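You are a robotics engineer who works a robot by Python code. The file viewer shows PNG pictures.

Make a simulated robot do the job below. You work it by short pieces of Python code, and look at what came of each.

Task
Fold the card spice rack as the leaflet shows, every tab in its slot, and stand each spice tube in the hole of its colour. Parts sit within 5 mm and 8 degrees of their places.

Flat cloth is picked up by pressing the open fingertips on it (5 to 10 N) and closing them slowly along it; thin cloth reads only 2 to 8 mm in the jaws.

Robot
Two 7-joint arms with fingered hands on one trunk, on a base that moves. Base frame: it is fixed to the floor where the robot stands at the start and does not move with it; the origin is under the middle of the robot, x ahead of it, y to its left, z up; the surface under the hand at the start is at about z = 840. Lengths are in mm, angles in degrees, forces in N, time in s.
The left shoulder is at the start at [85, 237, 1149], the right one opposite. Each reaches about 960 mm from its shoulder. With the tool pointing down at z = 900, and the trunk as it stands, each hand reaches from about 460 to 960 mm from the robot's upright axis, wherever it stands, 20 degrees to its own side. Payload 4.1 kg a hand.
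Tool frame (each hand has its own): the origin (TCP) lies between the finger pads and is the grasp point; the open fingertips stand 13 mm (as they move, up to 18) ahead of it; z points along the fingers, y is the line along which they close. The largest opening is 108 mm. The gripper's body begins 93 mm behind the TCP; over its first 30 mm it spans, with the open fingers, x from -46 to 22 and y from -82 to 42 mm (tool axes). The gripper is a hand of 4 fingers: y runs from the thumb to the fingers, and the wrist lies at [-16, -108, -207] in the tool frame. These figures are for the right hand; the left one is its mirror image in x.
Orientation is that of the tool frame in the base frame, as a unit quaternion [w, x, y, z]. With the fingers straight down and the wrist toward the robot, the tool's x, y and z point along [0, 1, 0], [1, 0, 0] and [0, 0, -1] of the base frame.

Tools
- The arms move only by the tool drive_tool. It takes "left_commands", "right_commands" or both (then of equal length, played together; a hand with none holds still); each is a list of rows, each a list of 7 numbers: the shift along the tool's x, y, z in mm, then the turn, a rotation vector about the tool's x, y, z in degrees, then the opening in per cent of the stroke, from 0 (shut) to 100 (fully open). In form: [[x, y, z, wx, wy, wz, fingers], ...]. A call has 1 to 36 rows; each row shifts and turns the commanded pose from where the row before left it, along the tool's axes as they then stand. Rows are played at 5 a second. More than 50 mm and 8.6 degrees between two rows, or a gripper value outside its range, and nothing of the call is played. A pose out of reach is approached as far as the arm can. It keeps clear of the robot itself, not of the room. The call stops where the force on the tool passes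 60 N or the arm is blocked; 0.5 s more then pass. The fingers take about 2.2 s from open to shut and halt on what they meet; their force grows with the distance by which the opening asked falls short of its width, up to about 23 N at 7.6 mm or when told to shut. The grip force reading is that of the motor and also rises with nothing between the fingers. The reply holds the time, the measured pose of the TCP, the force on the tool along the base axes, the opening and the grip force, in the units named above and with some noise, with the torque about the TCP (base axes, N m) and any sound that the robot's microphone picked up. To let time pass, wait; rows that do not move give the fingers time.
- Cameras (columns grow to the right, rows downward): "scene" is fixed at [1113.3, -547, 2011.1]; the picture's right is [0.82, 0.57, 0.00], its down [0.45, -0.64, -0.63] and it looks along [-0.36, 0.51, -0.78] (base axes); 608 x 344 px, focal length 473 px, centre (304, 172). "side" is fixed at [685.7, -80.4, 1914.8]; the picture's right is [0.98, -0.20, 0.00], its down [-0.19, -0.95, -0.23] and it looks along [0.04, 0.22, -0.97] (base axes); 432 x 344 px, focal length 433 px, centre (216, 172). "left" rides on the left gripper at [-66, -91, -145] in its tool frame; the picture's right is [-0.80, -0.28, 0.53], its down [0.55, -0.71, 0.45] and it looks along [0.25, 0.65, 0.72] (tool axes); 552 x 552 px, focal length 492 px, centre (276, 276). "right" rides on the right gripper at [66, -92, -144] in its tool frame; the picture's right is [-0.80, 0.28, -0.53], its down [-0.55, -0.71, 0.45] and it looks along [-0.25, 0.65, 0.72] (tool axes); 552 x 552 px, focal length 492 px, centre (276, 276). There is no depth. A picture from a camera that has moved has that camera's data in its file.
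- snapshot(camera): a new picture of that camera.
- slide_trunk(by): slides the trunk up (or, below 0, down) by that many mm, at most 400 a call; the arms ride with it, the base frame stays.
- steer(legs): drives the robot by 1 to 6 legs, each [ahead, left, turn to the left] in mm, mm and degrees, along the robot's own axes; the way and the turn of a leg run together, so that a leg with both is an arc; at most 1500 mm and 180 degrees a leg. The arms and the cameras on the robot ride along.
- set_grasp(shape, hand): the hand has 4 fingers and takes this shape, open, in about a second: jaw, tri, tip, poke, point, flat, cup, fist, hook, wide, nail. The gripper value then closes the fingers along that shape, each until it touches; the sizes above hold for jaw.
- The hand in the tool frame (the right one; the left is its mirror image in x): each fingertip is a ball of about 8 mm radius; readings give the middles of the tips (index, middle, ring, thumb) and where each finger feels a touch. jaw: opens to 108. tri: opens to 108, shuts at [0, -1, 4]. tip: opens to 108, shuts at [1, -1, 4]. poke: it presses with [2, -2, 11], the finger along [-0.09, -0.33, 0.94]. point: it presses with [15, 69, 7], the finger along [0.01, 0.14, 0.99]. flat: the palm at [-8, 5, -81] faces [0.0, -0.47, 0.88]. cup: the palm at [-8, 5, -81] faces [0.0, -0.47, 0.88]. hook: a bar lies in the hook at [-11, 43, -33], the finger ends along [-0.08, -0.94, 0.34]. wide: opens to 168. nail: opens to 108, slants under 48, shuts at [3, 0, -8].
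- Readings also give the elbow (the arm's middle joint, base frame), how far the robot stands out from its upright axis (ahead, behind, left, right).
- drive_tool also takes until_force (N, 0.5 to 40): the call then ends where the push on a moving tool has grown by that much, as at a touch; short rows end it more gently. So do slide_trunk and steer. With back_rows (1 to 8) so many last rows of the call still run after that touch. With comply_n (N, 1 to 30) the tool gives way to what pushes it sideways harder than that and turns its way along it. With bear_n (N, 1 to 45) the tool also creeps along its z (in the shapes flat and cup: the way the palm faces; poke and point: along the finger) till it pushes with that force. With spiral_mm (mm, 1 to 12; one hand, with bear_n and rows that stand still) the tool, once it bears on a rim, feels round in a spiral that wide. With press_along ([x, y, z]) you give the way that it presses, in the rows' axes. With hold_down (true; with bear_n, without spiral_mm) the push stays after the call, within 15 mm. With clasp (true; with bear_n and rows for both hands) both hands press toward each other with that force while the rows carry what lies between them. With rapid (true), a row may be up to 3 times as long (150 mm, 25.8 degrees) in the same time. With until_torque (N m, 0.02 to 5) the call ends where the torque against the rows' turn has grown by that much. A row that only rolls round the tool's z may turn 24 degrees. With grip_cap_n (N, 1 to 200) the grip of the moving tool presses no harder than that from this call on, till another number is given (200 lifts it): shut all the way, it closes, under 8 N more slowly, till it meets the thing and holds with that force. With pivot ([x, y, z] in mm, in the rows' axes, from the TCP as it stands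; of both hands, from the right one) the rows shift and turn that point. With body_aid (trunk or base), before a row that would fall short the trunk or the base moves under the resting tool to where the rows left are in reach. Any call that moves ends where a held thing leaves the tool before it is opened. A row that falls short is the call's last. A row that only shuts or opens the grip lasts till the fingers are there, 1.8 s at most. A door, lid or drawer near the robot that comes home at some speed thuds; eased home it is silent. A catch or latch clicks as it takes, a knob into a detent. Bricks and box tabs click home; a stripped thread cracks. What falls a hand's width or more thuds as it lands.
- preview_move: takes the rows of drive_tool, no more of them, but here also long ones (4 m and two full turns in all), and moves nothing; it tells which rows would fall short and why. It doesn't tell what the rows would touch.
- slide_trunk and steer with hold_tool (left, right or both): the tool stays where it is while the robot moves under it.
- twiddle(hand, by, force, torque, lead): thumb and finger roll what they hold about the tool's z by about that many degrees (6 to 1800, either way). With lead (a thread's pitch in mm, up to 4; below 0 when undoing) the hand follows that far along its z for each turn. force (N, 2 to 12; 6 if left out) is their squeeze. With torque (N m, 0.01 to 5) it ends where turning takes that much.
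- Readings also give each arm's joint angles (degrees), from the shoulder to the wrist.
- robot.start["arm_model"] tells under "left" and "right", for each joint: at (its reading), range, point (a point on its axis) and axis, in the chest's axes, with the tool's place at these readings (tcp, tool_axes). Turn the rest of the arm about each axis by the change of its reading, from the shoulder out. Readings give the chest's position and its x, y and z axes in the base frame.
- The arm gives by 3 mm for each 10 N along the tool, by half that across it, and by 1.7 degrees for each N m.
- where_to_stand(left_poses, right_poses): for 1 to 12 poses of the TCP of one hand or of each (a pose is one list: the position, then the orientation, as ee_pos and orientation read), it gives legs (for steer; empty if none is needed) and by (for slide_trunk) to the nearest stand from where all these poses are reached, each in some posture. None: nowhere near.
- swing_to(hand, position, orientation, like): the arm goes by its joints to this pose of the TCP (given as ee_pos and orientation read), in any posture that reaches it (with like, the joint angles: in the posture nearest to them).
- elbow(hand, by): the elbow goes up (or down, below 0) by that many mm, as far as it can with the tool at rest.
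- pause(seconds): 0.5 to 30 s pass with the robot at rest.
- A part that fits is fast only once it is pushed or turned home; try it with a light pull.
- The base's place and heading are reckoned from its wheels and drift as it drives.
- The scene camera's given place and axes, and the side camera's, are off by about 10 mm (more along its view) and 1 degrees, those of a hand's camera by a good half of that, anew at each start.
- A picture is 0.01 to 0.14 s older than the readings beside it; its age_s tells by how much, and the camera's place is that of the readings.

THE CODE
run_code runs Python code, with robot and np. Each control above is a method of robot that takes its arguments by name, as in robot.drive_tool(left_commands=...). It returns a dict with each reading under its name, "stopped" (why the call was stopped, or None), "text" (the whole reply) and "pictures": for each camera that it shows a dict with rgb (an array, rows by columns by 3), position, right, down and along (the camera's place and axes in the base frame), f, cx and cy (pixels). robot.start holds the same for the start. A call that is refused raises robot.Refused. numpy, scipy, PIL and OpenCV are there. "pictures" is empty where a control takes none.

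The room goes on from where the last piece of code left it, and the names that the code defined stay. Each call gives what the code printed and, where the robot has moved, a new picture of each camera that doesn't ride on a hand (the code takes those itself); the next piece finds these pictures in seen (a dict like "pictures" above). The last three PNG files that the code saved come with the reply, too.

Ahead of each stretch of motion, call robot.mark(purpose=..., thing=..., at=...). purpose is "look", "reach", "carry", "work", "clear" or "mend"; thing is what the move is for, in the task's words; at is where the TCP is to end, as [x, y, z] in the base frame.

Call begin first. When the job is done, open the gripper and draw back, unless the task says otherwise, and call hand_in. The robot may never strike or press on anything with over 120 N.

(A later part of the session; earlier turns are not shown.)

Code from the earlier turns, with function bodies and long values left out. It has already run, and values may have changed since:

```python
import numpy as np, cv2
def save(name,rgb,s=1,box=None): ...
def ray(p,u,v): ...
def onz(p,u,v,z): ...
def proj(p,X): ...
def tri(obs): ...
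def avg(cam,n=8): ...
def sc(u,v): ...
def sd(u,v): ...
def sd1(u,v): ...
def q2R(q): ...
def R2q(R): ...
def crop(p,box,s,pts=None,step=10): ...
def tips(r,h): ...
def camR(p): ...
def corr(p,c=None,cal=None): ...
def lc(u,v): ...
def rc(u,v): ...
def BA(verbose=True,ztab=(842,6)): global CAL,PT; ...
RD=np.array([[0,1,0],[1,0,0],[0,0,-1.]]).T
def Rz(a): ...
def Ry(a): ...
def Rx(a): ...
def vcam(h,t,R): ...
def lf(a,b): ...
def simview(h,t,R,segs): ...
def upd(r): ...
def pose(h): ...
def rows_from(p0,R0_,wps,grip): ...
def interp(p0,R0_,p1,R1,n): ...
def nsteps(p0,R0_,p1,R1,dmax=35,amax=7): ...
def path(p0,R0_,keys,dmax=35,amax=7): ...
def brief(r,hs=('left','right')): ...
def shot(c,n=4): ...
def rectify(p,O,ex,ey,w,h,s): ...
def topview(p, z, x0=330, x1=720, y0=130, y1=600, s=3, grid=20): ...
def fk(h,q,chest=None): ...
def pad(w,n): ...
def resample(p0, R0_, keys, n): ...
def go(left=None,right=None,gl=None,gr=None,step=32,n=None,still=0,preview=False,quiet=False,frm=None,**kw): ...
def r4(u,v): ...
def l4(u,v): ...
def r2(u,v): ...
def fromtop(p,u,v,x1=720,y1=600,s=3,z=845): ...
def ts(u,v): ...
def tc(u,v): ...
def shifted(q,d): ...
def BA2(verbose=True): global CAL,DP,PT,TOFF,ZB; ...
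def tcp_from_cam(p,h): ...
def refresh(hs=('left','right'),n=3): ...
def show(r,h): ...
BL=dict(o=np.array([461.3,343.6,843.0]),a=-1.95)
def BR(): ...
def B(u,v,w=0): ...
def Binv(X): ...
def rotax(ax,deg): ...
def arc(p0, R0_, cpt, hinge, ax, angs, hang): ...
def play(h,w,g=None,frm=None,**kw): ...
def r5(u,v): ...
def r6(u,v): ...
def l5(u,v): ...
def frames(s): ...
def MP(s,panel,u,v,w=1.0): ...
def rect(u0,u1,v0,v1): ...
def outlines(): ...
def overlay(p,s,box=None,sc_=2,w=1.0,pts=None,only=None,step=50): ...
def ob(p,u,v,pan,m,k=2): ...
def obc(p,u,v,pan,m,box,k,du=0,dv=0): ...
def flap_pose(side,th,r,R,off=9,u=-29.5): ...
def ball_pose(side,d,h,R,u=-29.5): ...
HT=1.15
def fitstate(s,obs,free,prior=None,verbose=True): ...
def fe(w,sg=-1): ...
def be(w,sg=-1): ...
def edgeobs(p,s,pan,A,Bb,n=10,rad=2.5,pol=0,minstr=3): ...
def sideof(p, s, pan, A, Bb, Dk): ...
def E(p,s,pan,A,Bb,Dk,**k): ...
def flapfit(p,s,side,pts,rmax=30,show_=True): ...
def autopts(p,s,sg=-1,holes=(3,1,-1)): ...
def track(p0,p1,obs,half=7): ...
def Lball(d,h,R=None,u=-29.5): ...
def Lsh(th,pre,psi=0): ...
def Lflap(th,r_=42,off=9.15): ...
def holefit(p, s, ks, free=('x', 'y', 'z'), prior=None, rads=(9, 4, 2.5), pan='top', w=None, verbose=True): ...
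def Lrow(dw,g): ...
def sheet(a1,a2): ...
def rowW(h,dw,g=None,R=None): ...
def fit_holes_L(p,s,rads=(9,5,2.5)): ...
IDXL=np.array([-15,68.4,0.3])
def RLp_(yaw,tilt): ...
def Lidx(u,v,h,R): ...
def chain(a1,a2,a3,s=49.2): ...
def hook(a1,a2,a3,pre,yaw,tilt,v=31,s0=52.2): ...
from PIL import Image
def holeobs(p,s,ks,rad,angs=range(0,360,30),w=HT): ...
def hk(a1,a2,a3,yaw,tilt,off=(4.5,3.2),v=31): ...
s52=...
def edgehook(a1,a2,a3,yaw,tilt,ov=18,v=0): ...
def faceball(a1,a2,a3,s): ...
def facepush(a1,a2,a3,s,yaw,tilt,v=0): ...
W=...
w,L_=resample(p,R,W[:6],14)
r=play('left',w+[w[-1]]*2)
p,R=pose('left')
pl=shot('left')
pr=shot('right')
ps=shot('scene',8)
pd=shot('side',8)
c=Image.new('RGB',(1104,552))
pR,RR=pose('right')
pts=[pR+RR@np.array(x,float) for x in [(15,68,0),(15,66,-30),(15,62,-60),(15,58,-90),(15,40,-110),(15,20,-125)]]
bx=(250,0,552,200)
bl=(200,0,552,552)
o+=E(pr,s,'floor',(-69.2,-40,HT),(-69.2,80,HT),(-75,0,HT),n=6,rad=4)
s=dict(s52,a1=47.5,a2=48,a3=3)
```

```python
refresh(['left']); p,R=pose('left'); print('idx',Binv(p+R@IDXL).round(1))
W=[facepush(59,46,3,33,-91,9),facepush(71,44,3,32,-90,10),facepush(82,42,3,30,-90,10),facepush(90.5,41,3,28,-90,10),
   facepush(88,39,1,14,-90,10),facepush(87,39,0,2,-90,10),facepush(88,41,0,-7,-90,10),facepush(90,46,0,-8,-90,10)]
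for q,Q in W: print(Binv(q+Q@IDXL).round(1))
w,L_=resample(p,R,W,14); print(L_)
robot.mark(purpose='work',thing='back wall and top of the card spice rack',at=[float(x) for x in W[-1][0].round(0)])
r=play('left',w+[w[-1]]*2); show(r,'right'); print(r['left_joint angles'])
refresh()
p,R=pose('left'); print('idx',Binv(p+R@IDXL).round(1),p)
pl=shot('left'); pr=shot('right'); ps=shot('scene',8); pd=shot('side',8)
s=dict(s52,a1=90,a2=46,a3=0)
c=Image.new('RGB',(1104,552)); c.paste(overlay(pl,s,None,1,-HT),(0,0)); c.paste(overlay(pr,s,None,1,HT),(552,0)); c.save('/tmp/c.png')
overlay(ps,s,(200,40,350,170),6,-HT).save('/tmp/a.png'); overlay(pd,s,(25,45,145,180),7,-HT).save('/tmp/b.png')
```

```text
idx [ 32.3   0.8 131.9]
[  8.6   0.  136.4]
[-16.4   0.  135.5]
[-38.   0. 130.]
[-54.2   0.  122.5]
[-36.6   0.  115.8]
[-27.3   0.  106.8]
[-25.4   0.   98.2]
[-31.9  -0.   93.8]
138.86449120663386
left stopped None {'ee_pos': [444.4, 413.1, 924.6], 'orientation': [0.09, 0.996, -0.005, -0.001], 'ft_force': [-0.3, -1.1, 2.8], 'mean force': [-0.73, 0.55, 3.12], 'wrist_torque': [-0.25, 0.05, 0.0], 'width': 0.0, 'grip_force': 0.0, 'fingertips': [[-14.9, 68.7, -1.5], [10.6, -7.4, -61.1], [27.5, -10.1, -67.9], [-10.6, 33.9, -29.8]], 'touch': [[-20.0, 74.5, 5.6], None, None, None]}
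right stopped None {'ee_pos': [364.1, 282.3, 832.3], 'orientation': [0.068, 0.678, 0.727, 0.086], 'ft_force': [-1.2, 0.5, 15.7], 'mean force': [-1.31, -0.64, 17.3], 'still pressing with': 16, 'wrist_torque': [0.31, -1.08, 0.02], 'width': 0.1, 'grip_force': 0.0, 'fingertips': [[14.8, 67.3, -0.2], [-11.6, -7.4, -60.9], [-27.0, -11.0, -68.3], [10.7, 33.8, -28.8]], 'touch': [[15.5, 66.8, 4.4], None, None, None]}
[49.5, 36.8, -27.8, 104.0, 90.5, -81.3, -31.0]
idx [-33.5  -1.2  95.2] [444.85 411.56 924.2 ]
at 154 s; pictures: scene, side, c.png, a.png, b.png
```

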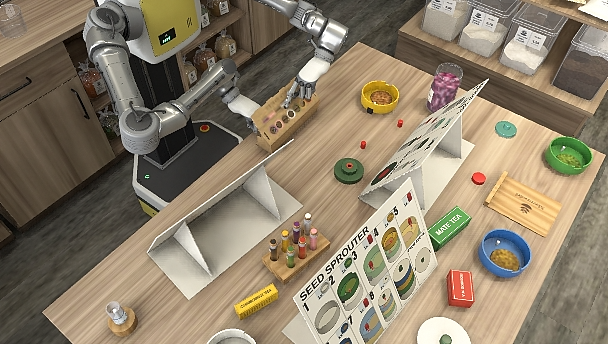

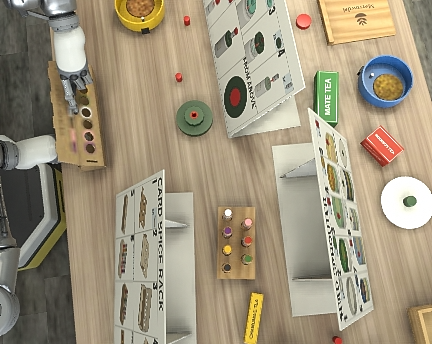

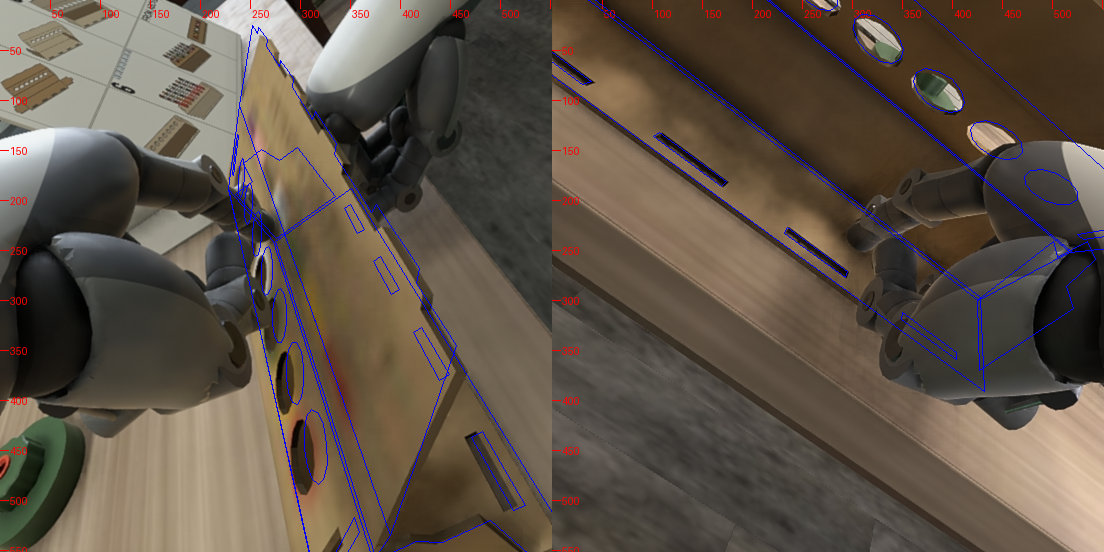

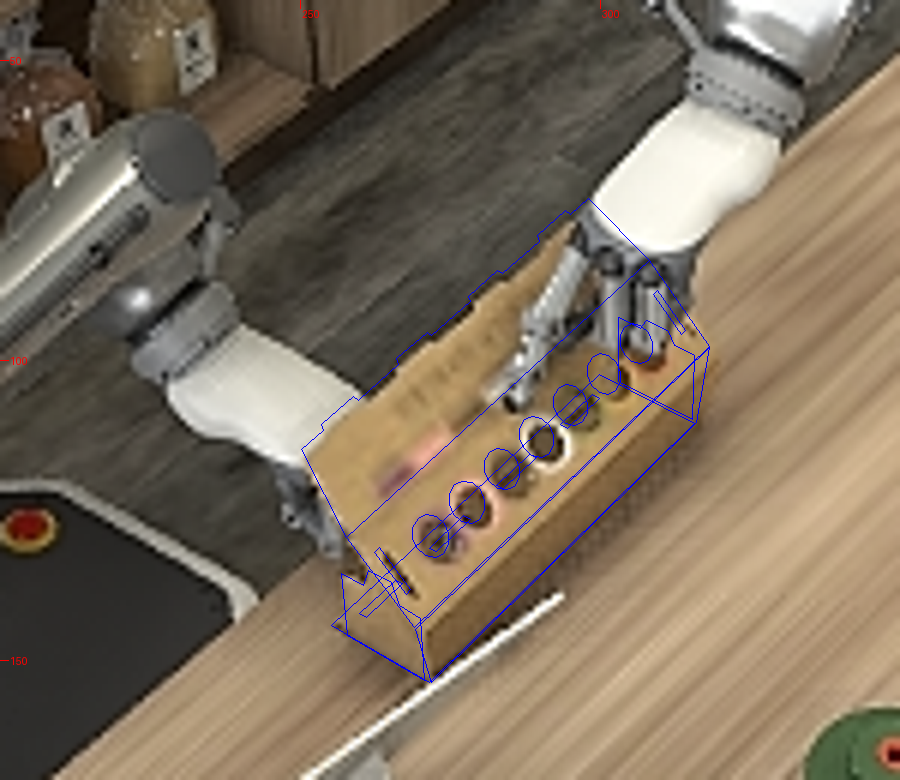

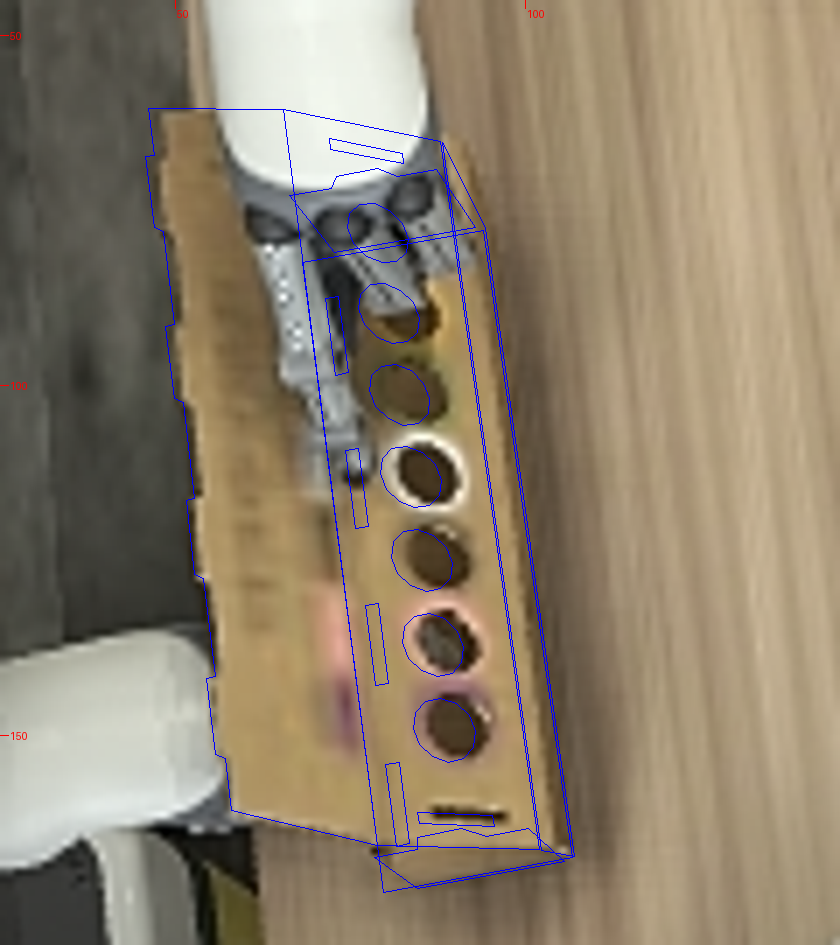

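```python
bd=(25,45,145,180); bs=(200,40,350,170)
def floorobs(pr,s):
    o=[]
    for c_ in(-31,31):
        o+=E(pr,s,'floor',(-62.5,c_-12,HT),(-62.5,c_+12,HT),(-60,c_,HT),n=3,rad=3)
    return o+E(pr,s,'floor',(-69.2,-40,HT),(-69.2,80,HT),(-75,0,HT),n=6,rad=4)
o=[obc(pd,427,472,'top',(82,0,-HT),bd,7),obc(pd,437,556,'top',(82,-31,-HT),bd,7),obc(pd,446,640,'top',(82,-62,-HT),bd,7),obc(pd,456,725,'top',(82,-93,-HT),bd,7),obc(pd,469,813,'top',(82,-125,-HT),bd,7),
   obc(ps,545,443,'top',(82,0,-HT),bs,6),obc(ps,474,507,'top',(82,-62,-HT),bs,6),obc(pd,161,110,'front',(161.2,124.6,0),bd,7),obc(pd,233,810,'front',(161.2,-124.6,0),bd,7)]+floorobs(pr,s)
s53=fitstate(dict(s,a1=84,a2=54,a3=2),o,['x','y','yaw','a1','a2','a3'],prior=dict(x=(462.5,1),y=(345.3,1),a3=(2,3)))
s=s53
overlay(pl,s,(200,250,552,552),3,-HT).save('/tmp/a.png'); overlay(pr,s,(230,0,552,220),4,HT).save('/tmp/b.png'); overlay(pd,s,(55,130,115,180),14,-HT).save('/tmp/c.png')
print([faceball(s['a1'],s['a2'],s['a3'],k).round(1) for k in(-8,-4,0,4)])
```

```text
{'x': 462.6, 'y': 346.1, 'yaw': -0.8, 'z': 842.3, 'roll': 0, 'pitch': 0, 'aR': 90, 'aL': 90.5, 'a1': 83.9, 'a2': 54.3, 'a3': 2.2}
[[-0.5, 0.2], [-0.3, -0.0], [0.2, 0.1], [0.4, 0.2], [-0.1, 0.6], [0.1, -0.7], [0.3, -0.3], [-0.3, 0.4], [1.0, -0.0], [-0.5, 0.0], [-0.5, 0.0], [-2.0, 0.0], [-1.8, 0.0], [-0.2, 0.0], [-0.2, 0.0], [0.3, 0.0], [0.4, 0.0], [0.5, 0.0], [0.6, 0.0], [0.7, 0.0], [0.7, 0.0]]
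[array([-28. ,  92.3]), array([-30.9,  94.9]), array([-34.1,  97.8]), array([-37.2, 100.4])]
at 154 s; pictures: a.png, b.png, c.png
```

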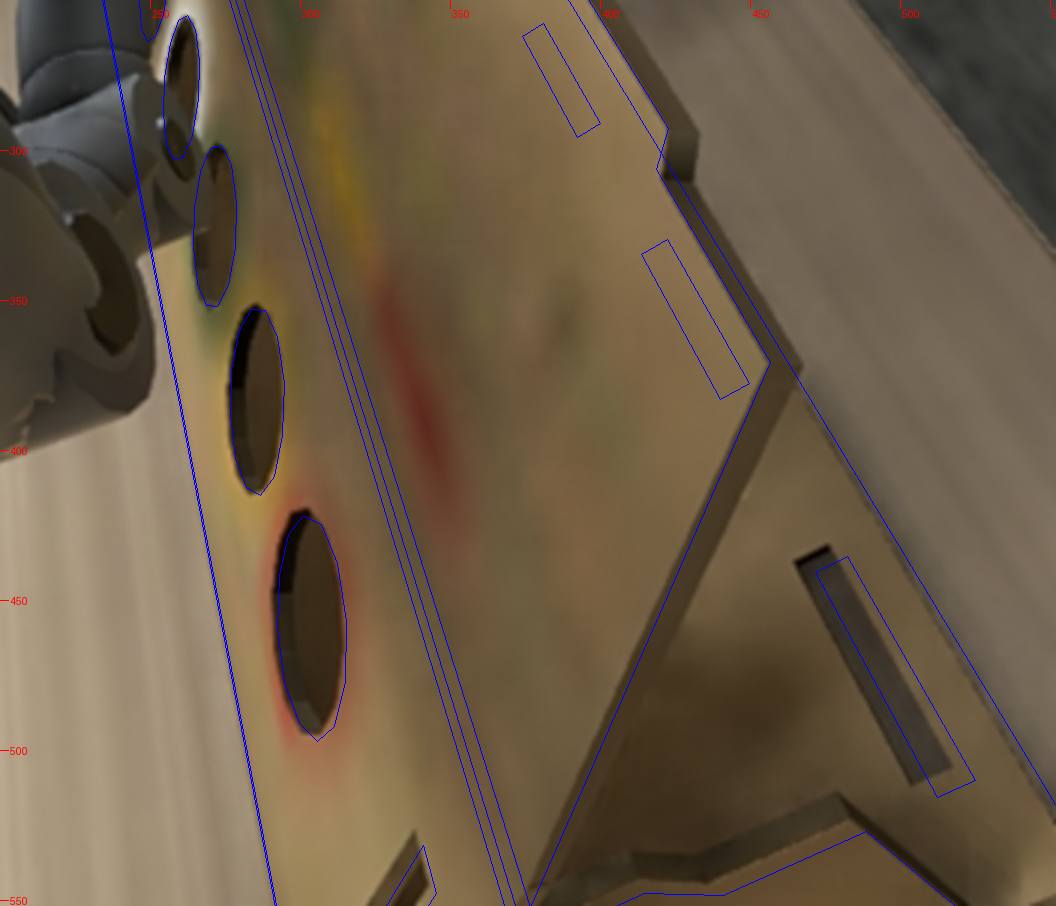

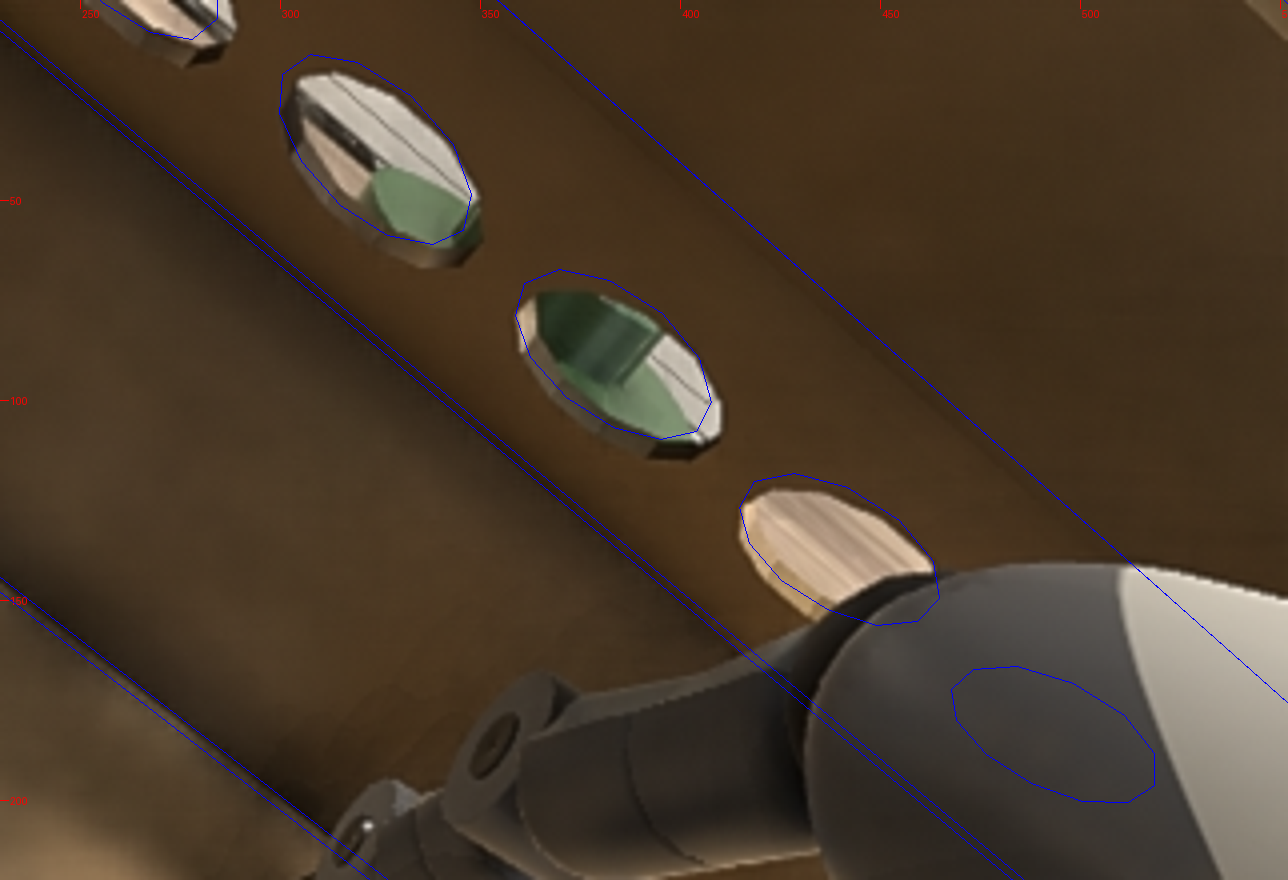

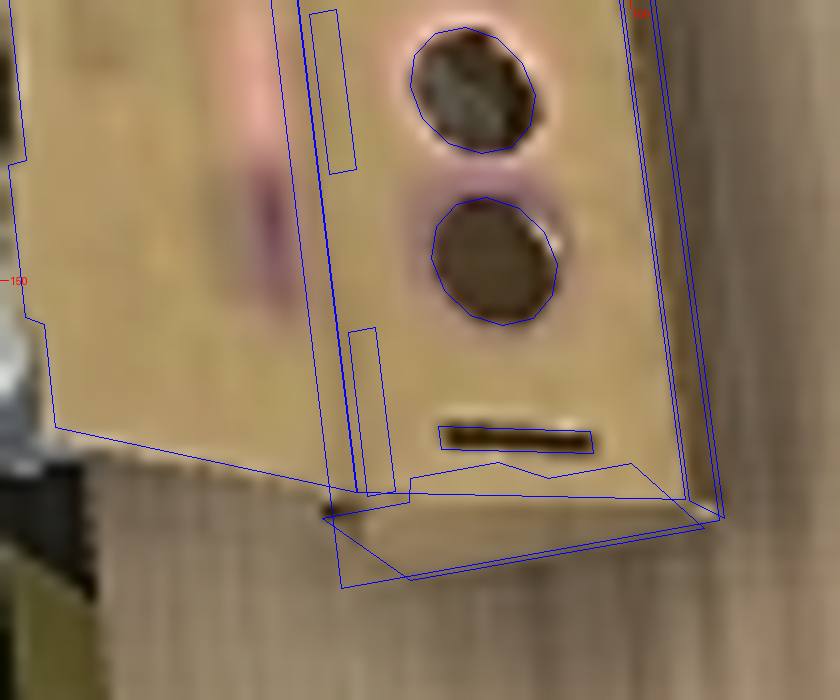

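```python
BL['o']=np.array([462.6,345.8,841.1]); BL['a']=-0.7
IDXR=np.array([15,68.0,0.0])
def RRp(yaw,tilt): return Rz(BL['a']+yaw)@Ry(-tilt)@RD
def Ridx(u,v,h,R): return (B(u,v,h)-R@IDXR,R)
refresh(); pR,RR=pose('right'); print(Binv(pR+RR@IDXR).round(1))
for yaw,tilt in[(5,25),(20,25),(35,25),(20,15),(35,10)]:
    K=[Ridx(-36,-45,12,RR),Ridx(-80,-43,17,RRp(5+(yaw-5)*.3,10+(tilt-10)*.3)),Ridx(-135,-35,35,RRp(yaw,tilt)),Ridx(-130,-25,75,RRp(yaw,tilt)),Ridx(-98,-10,70,RRp(yaw,tilt)),Ridx(-95,-10,35,RRp(yaw,tilt)),Ridx(-68,-10,15,RRp(yaw,tilt))]
    print(yaw,tilt); go(right=K,preview=True,step=25)
```

```text
[-31.7 -46.4   6.6]
5 25
every row is in reach
right fingertips at the last pose, as now bent (base frame): [[392.0, 336.0, 846.0], [300.0, 304.0, 874.0], [296.0, 287.0, 879.0], [350.0, 329.0, 860.0]]
20 25
right hand would fall short: row 6, 11 (row 6: the arm would meet the robot's body; short by 22.0 mm and 0.0 degrees; another posture of the arm reaches the last pose; with body_aid the robot looks for a place from which the rows are in reach)
right fingertips at the last pose, as now bent (base frame): [[392.0, 336.0, 846.0], [312.0, 281.0, 873.0], [312.0, 264.0, 879.0], [353.0, 318.0, 860.0]]
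35 25
every row is in reach
right fingertips at the last pose, as now bent (base frame): [[392.0, 336.0, 846.0], [330.0, 262.0, 873.0], [334.0, 245.0, 878.0], [359.0, 309.0, 860.0]]
20 15
every row is in reach
right fingertips at the last pose, as now bent (base frame): [[392.0, 336.0, 846.0], [318.0, 283.0, 889.0], [319.0, 266.0, 895.0], [356.0, 319.0, 867.0]]
35 10
every row is in reach
right fingertips at the last pose, as now bent (base frame): [[392.0, 336.0, 846.0], [338.0, 267.0, 896.0], [344.0, 252.0, 903.0], [363.0, 311.0, 870.0]]
at 154 s; pictures: scene, side
```

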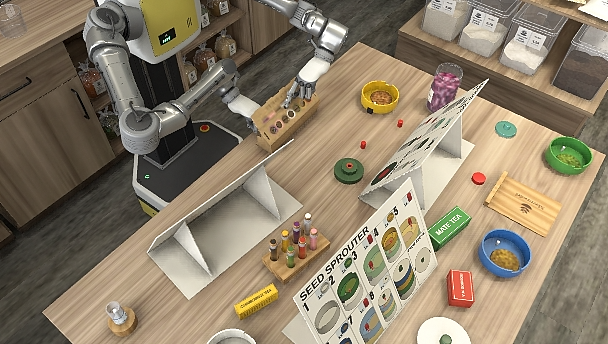

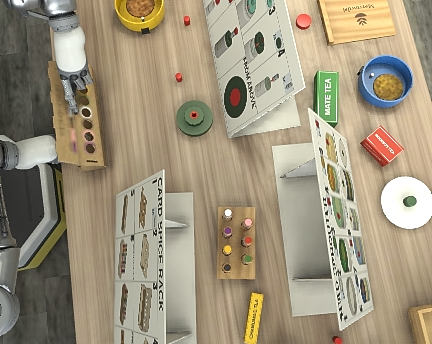

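```python
for yaw,tilt in[(5,18),(10,20),(5,30)]:
    K=[Ridx(-32,-46,22,RR),Ridx(-80,-46,27,RRp(5+(yaw-5)*.3,10+(tilt-10)*.3)),Ridx(-122,-42,45,RRp(yaw,tilt)),Ridx(-124,-35,80,RRp(yaw,tilt)),Ridx(-98,-20,80,RRp(yaw,tilt)),Ridx(-95,-20,45,RRp(yaw,tilt)),Ridx(-68,-20,25,RRp(yaw,tilt))]
    print(yaw,tilt); go(right=K,preview=True,step=20)
p,R=pose('left'); print(Binv(p+R@IDXL).round(1),faceball(90.5,49.5,1,-2.5).round(1),faceball(83.9,54.3,2.2,-2).round(1))
robot.mark(purpose='work',thing='back wall and top of the card spice rack',at=[438,412,923])
r=upd(robot.drive_tool(left_commands=[rowW('left',(-3.5,0.3,-0.5)),rowW('left',(-3.5,0.3,-0.7))]+[[0,0,0,0,0,0,100]]*2)); show(r,'left'); show(r,'right')
refresh(); p,R=pose('left'); print('idx',Binv(p+R@IDXL).round(1))
pl=shot('left'); pr=shot('right'); ps=shot('scene',8); pd=shot('side',8)
s=dict(s53,a1=90,a2=50,a3=1)
overlay(pl,s,(200,0,552,552),2,-HT).save('/tmp/a.png'); overlay(pd,s,(25,45,145,180),7,-HT).save('/tmp/b.png')
```

```text
5 18
every row is in reach
right fingertips at the last pose, as now bent (base frame): [[392.0, 327.0, 856.0], [305.0, 294.0, 895.0], [301.0, 278.0, 901.0], [352.0, 320.0, 875.0]]
10 20
every row is in reach
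right fingertips at the last pose, as now bent (base frame): [[392.0, 326.0, 856.0], [307.0, 286.0, 892.0], [304.0, 270.0, 898.0], [352.0, 316.0, 874.0]]
5 30
every row is in reach
right fingertips at the last pose, as now bent (base frame): [[392.0, 326.0, 856.0], [299.0, 293.0, 875.0], [294.0, 277.0, 880.0], [349.0, 319.0, 866.0]]
[-33.5  -1.8  95.2] [-39.4  95. ] [-32.4  96.3]
left stopped None {'ee_pos': [439.6, 414.3, 921.6], 'orientation': [0.088, 0.996, -0.003, 0.0], 'ft_force': [0.5, 0.1, 1.5], 'mean force': [0.32, -0.34, 1.47], 'wrist_torque': [-0.09, -0.02, 0.01], 'width': 103.6, 'grip_force': 0.1, 'fingertips': [[-15.1, 66.3, 0.9], [10.6, -7.4, -61.1], [27.5, -10.1, -67.9], [-10.6, 33.9, -29.8]], 'touch': [[-20.3, 69.3, 5.0], None, None, None]}
right stopped None {'ee_pos': [364.3, 282.3, 832.2], 'orientation': [0.068, 0.678, 0.727, 0.085], 'ft_force': [0.0, -0.6, 16.9], 'mean force': [-0.88, -0.28, 16.77], 'still pressing with': 16, 'wrist_torque': [0.34, -1.13, -0.06], 'width': 103.9, 'grip_force': 0.2, 'fingertips': [[14.8, 67.3, -0.2], [-11.6, -7.4, -60.9], [-27.0, -11.0, -68.3], [10.7, 33.8, -28.8]], 'touch': [[14.4, 66.7, 5.1], None, None, None]}
idx [-39.2  -0.2  92.5]
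at 156 s; pictures: scene, side, a.png, b.png
```

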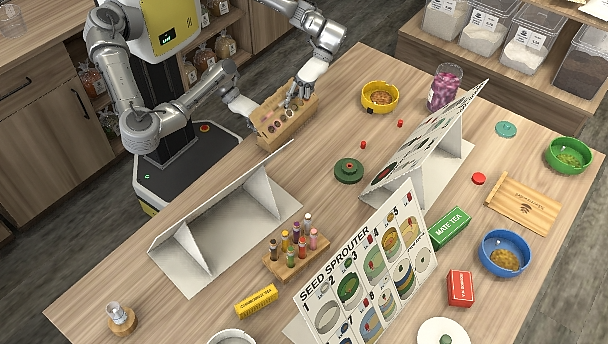

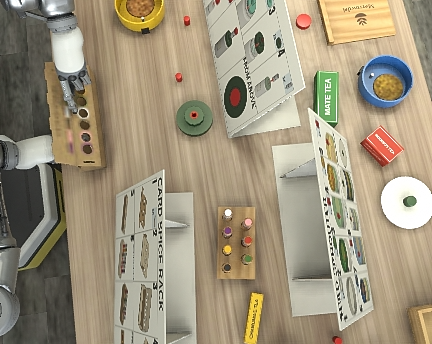

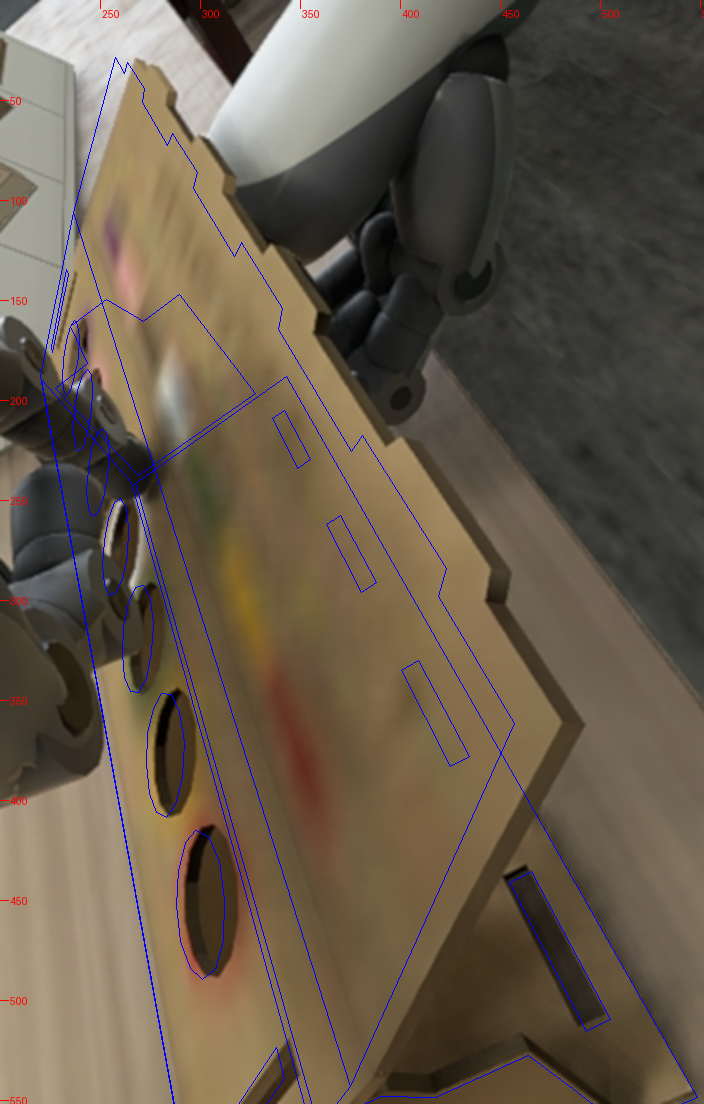

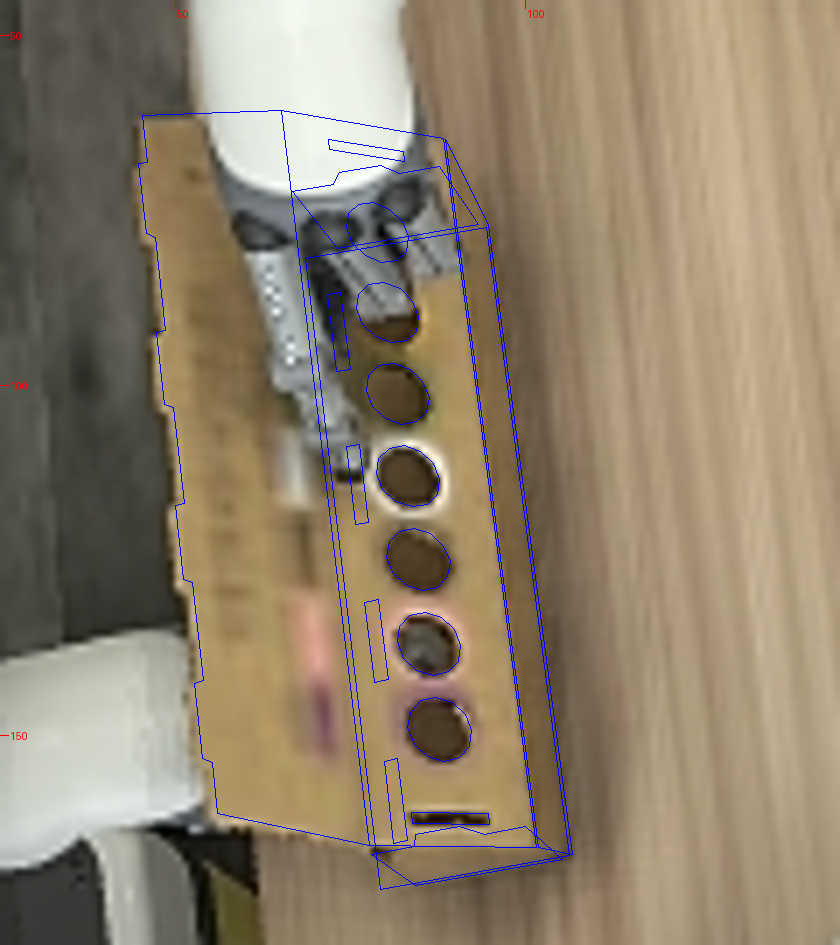

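```python
pR,RR=pose('right')
RW=RRp(5,20)
K=[Ridx(-32,-46,17,RR),Ridx(-37,-46,22,RR),Ridx(-80,-46,27,RRp(5,13)),Ridx(-122,-42,42,RW)]
w=[K[0],K[1]]+resample(*K[1],K[2:],4)[0]
robot.mark(purpose='clear',thing='floor of the card spice rack',at=[float(x) for x in (K[-1][0]-[0,0,10]).round(0)])
r=play('right',w+[w[-1]]*2); show(r,'left'); print(r['right_joint angles'])
refresh(); p,R=pose('left'); print('idx',Binv(p+R@IDXL).round(1)); pR,RR=pose('right'); print(Binv(pR+RR@IDXR).round(1))
pl=shot('left'); pr=shot('right'); ps=shot('scene',8); pd=shot('side',8)
s=dict(s53,a1=89,a2=53.5,a3=2)
overlay(pr,s,None,2,HT).save('/tmp/a.png'); overlay(pd,s,(25,45,145,180),7,-HT).save('/tmp/b.png')
```

```text
right stopped None {'ee_pos': [275.5, 284.2, 856.5], 'orientation': [0.108, 0.671, 0.725, 0.107], 'ft_force': [0.2, 0.1, -0.6], 'mean force': [-0.42, -0.28, 0.26], 'wrist_torque': [0.01, 0.01, 0.02], 'width': 0.1, 'grip_force': 0.1, 'fingertips': [[14.3, 66.5, 0.2], [-11.6, -7.4, -60.9], [-27.0, -11.0, -68.3], [10.7, 33.8, -28.8]]}
left stopped None {'ee_pos': [441.2, 413.9, 921.7], 'orientation': [0.086, 0.996, -0.005, -0.001], 'ft_force': [-0.2, 0.6, 0.4], 'mean force': [0.0, 0.05, 0.14], 'wrist_torque': [-0.02, -0.02, 0.03], 'width': 103.6, 'grip_force': 0.1, 'fingertips': [[-15.0, 67.1, -0.6], [10.6, -7.4, -61.1], [27.5, -10.1, -67.9], [-10.6, 33.9, -29.8]]}
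[72.7, 37.8, -80.9, 142.8, -158.1, 110.1, -75.3]
idx [-36.5  -0.1  90.4]
[-121.9  -41.7   36.7]
at 158 s; pictures: scene, side, a.png, b.png
```

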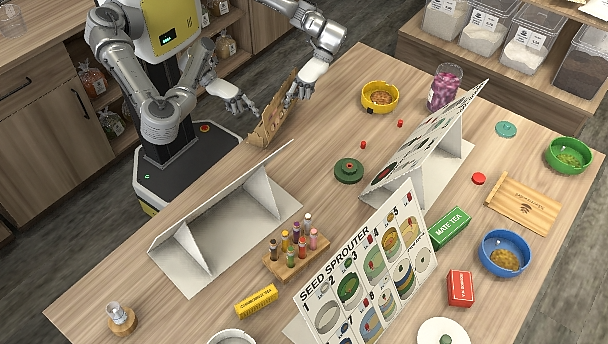

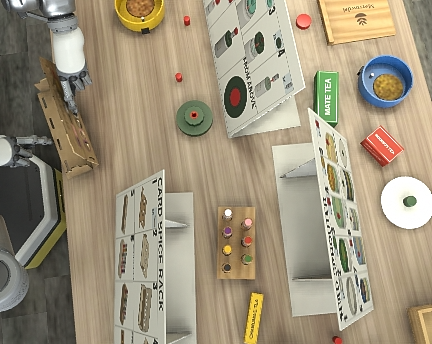

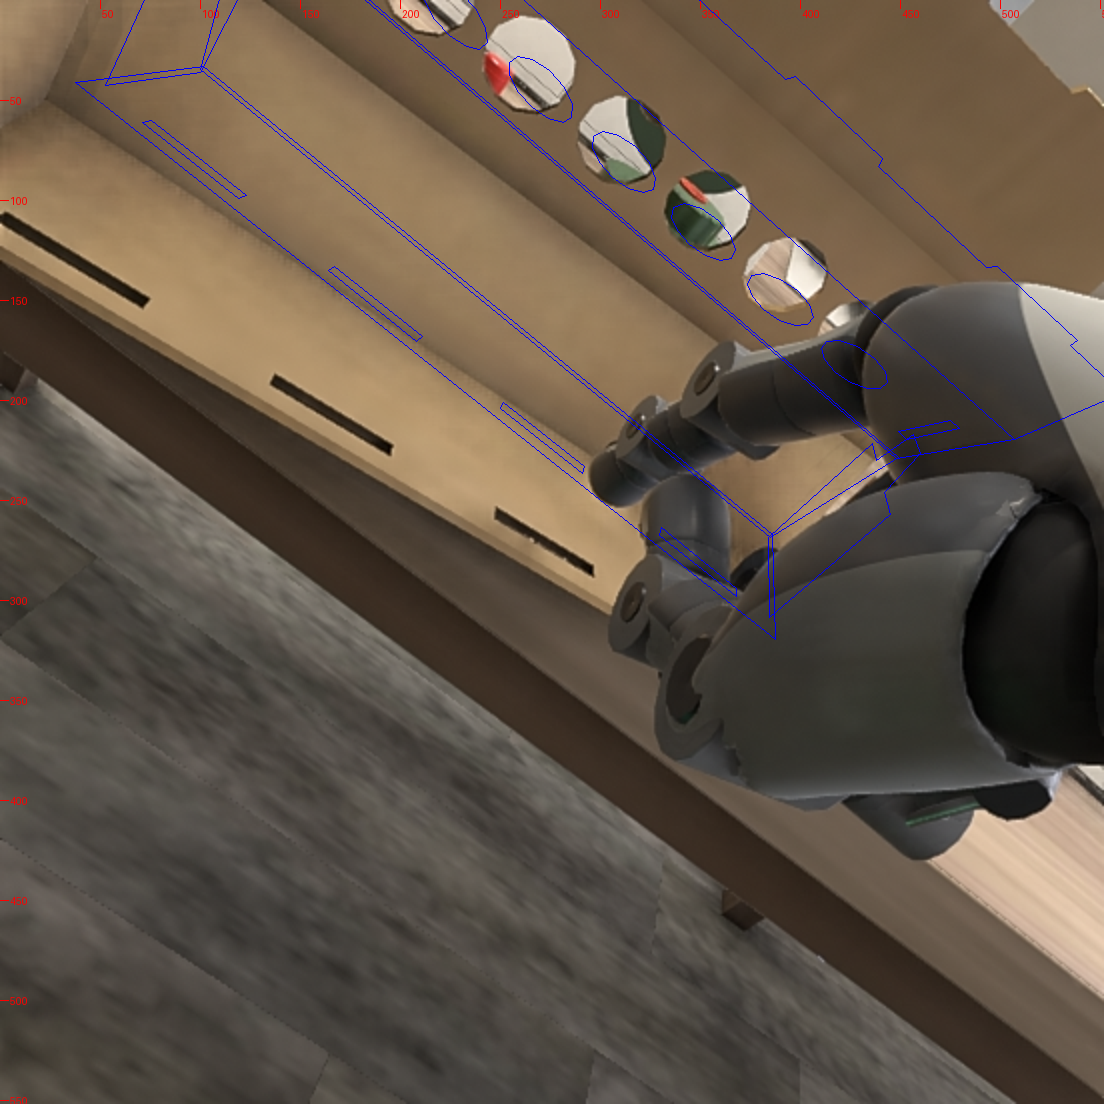

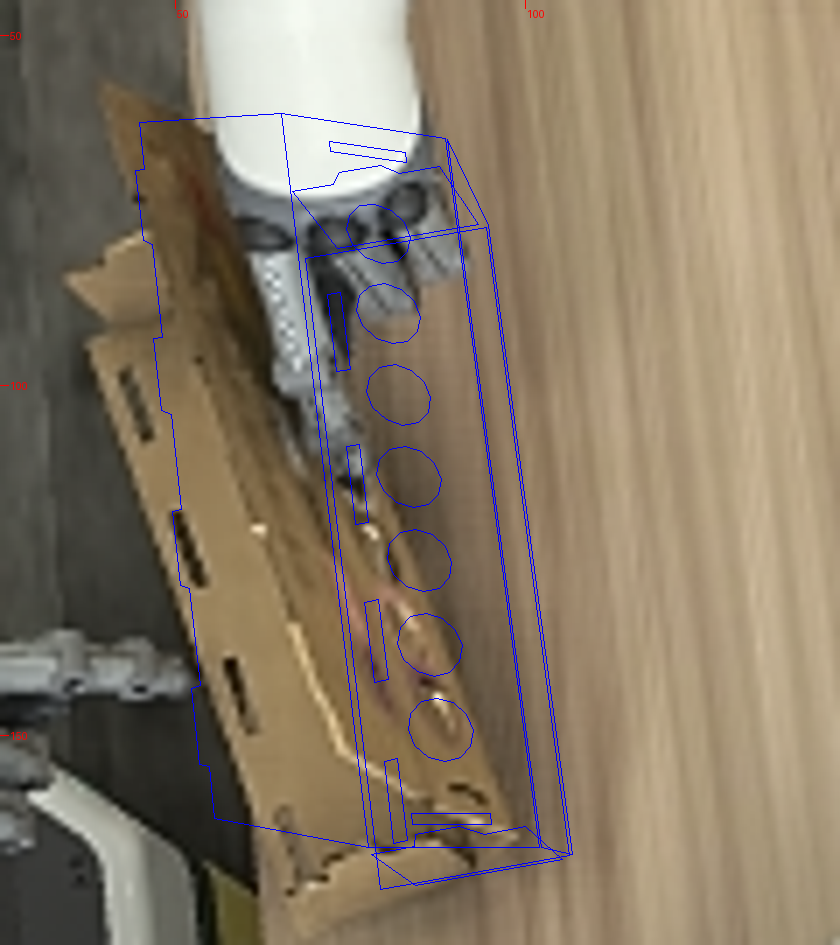

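```python
s=dict(s53,x=408,y=338,yaw=12,a1=62,a2=32,a3=0)
overlay(ps,s,(200,40,350,170),6,-HT).save('/tmp/a.png'); overlay(pd,s,(25,45,145,180),7,-HT).save('/tmp/b.png'); overlay(pl,s,None,2,-HT).save('/tmp/c.png')
```

```text
at 158 s; pictures: a.png, b.png, c.png
```

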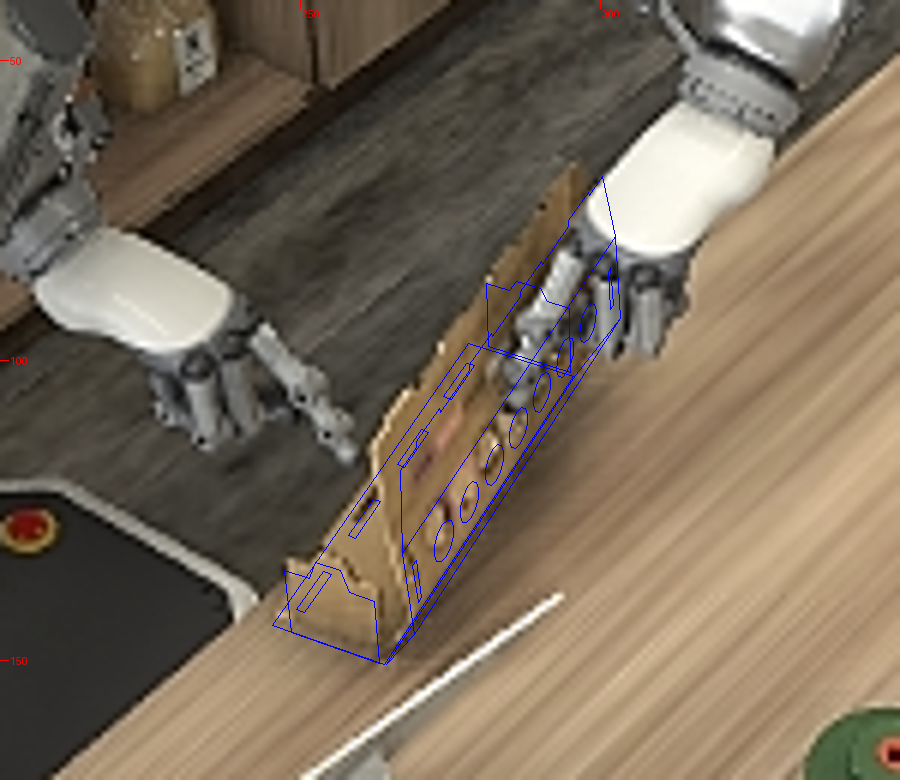

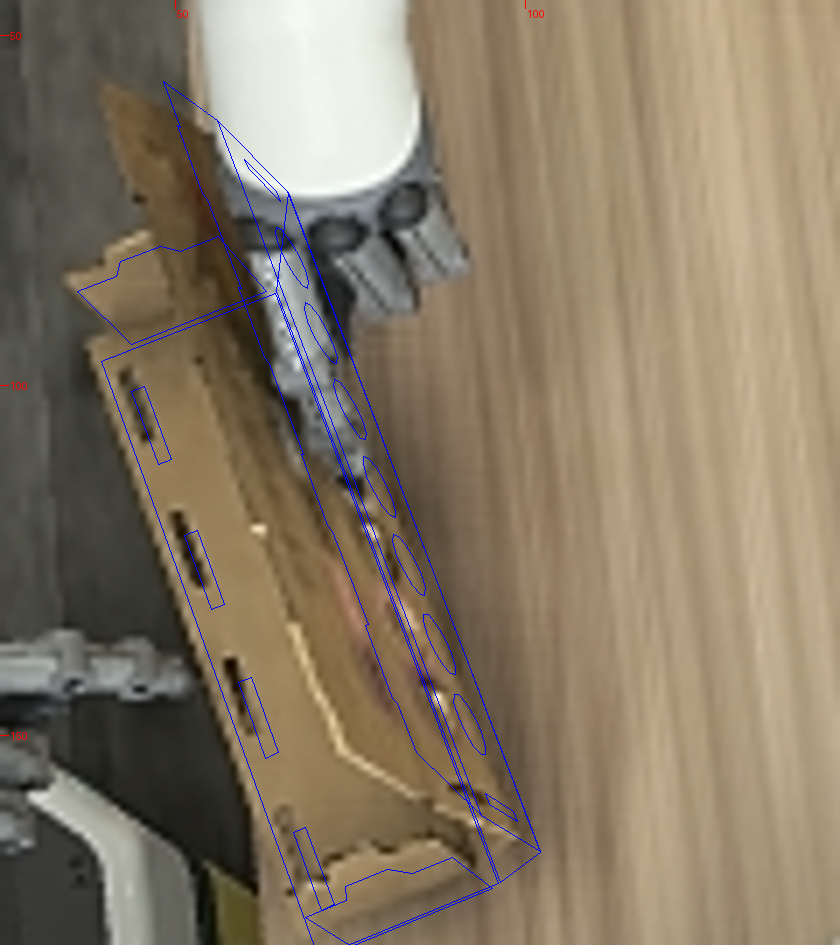

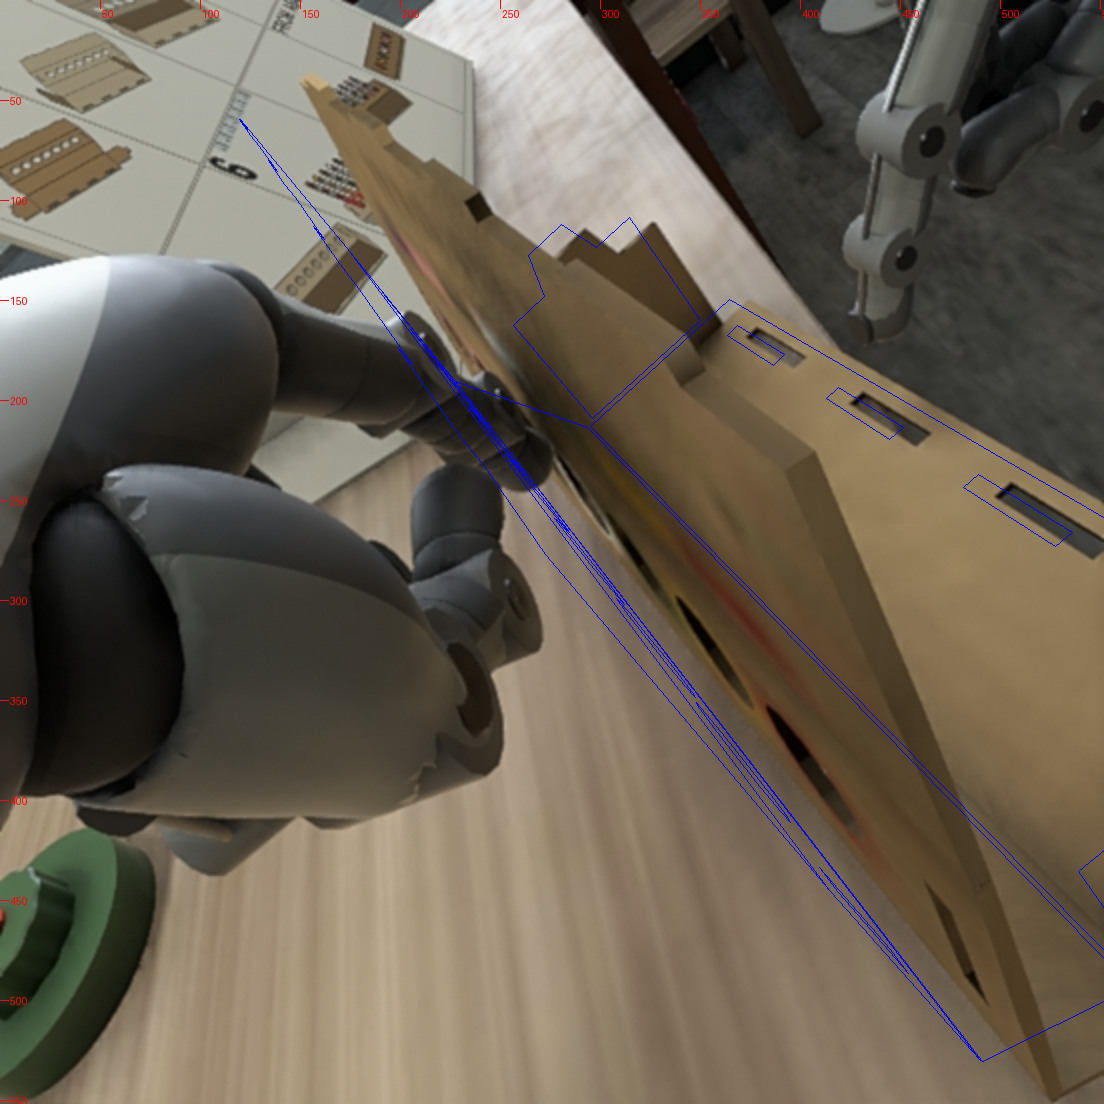

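```python
bd=(25,45,145,180); bs=(200,40,350,170)
o=[ob(pr,76,260,'floor',(-60,93,HT)),ob(pr,332,415,'floor',(-60,31,HT)),ob(pr,545,542,'floor',(-60,-31,HT)),
   ob(pr,529,64,'top',(82,62,0)),ob(pr,621,139,'top',(82,31,0)),ob(pr,707,210,'top',(82,0,0)),ob(pr,785,275,'top',(82,-31,0)),
   ob(pl,775,347,'floor',(-60,-93,HT)),ob(pl,890,419,'floor',(-60,-31,HT)),ob(pl,1053,521,'floor',(-60,31,HT)),
   ob(pl,715,653,'top',(82,62,-HT)),ob(pl,815,773,'top',(82,93,-HT)),ob(pl,787,470,'front',(161.2,124.6,-HT)),ob(pl,303,80,'front',(161.2,-124.6,-HT)),
   obc(pd,135,404,'floor',(-60,93,HT),bd,7),obc(pd,188,549,'floor',(-60,31,HT),bd,7),obc(pd,241,696,'floor',(-60,-31,HT),bd,7),obc(pd,100,82,'front',(161.2,124.6,0),bd,7),obc(pd,343,750,'front',(161.2,-124.6,0),bd,7),
   obc(ps,573,165,'front',(161.2,124.6,0),bs,6),obc(ps,374,440,'front',(161.2,-124.6,0),bs,6),obc(ps,364,510,'floor',(-60,-31,HT),bs,6)]
s54=fitstate(dict(s,a1=65,a2=35,a3=3),o,['x','y','yaw','a1','a2','a3','z','pitch','roll'],prior=dict(z=(842.3,0.5),pitch=(0,3),roll=(0,1),a3=(2,3)))
s=s54
overlay(pr,s,None,2,HT).save('/tmp/a.png'); overlay(pd,s,(25,45,145,180),7,-HT).save('/tmp/b.png'); overlay(pl,s,None,2,-HT).save('/tmp/c.png')
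```

```text
{'x': 403.9, 'y': 346.3, 'yaw': 11.4, 'z': 841.1, 'roll': 0.1, 'pitch': 0.4, 'aR': 90, 'aL': 90.5, 'a1': 63.4, 'a2': 41.3, 'a3': -3.8}
[[0.7, 0.7], [-0.2, 1.1], [-1.4, 2.0], [-50.7, -34.5], [-46.7, -31.2], [-43.9, -29.2], [-40.6, -27.1], [0.1, -1.2], [-0.9, -1.4], [-1.9, -1.5], [-0.3, -1.8], [-0.9, -1.6], [0.1, 0.3], [2.0, 0.3], [1.0, -0.4], [0.5, -0.4], [0.2, -0.0], [0.9, 0.9], [0.3, 2.3], [1.4, -0.8], [-1.5, 3.7], [1.4, -1.9]]
at 158 s; pictures: a.png, b.png, c.png
```

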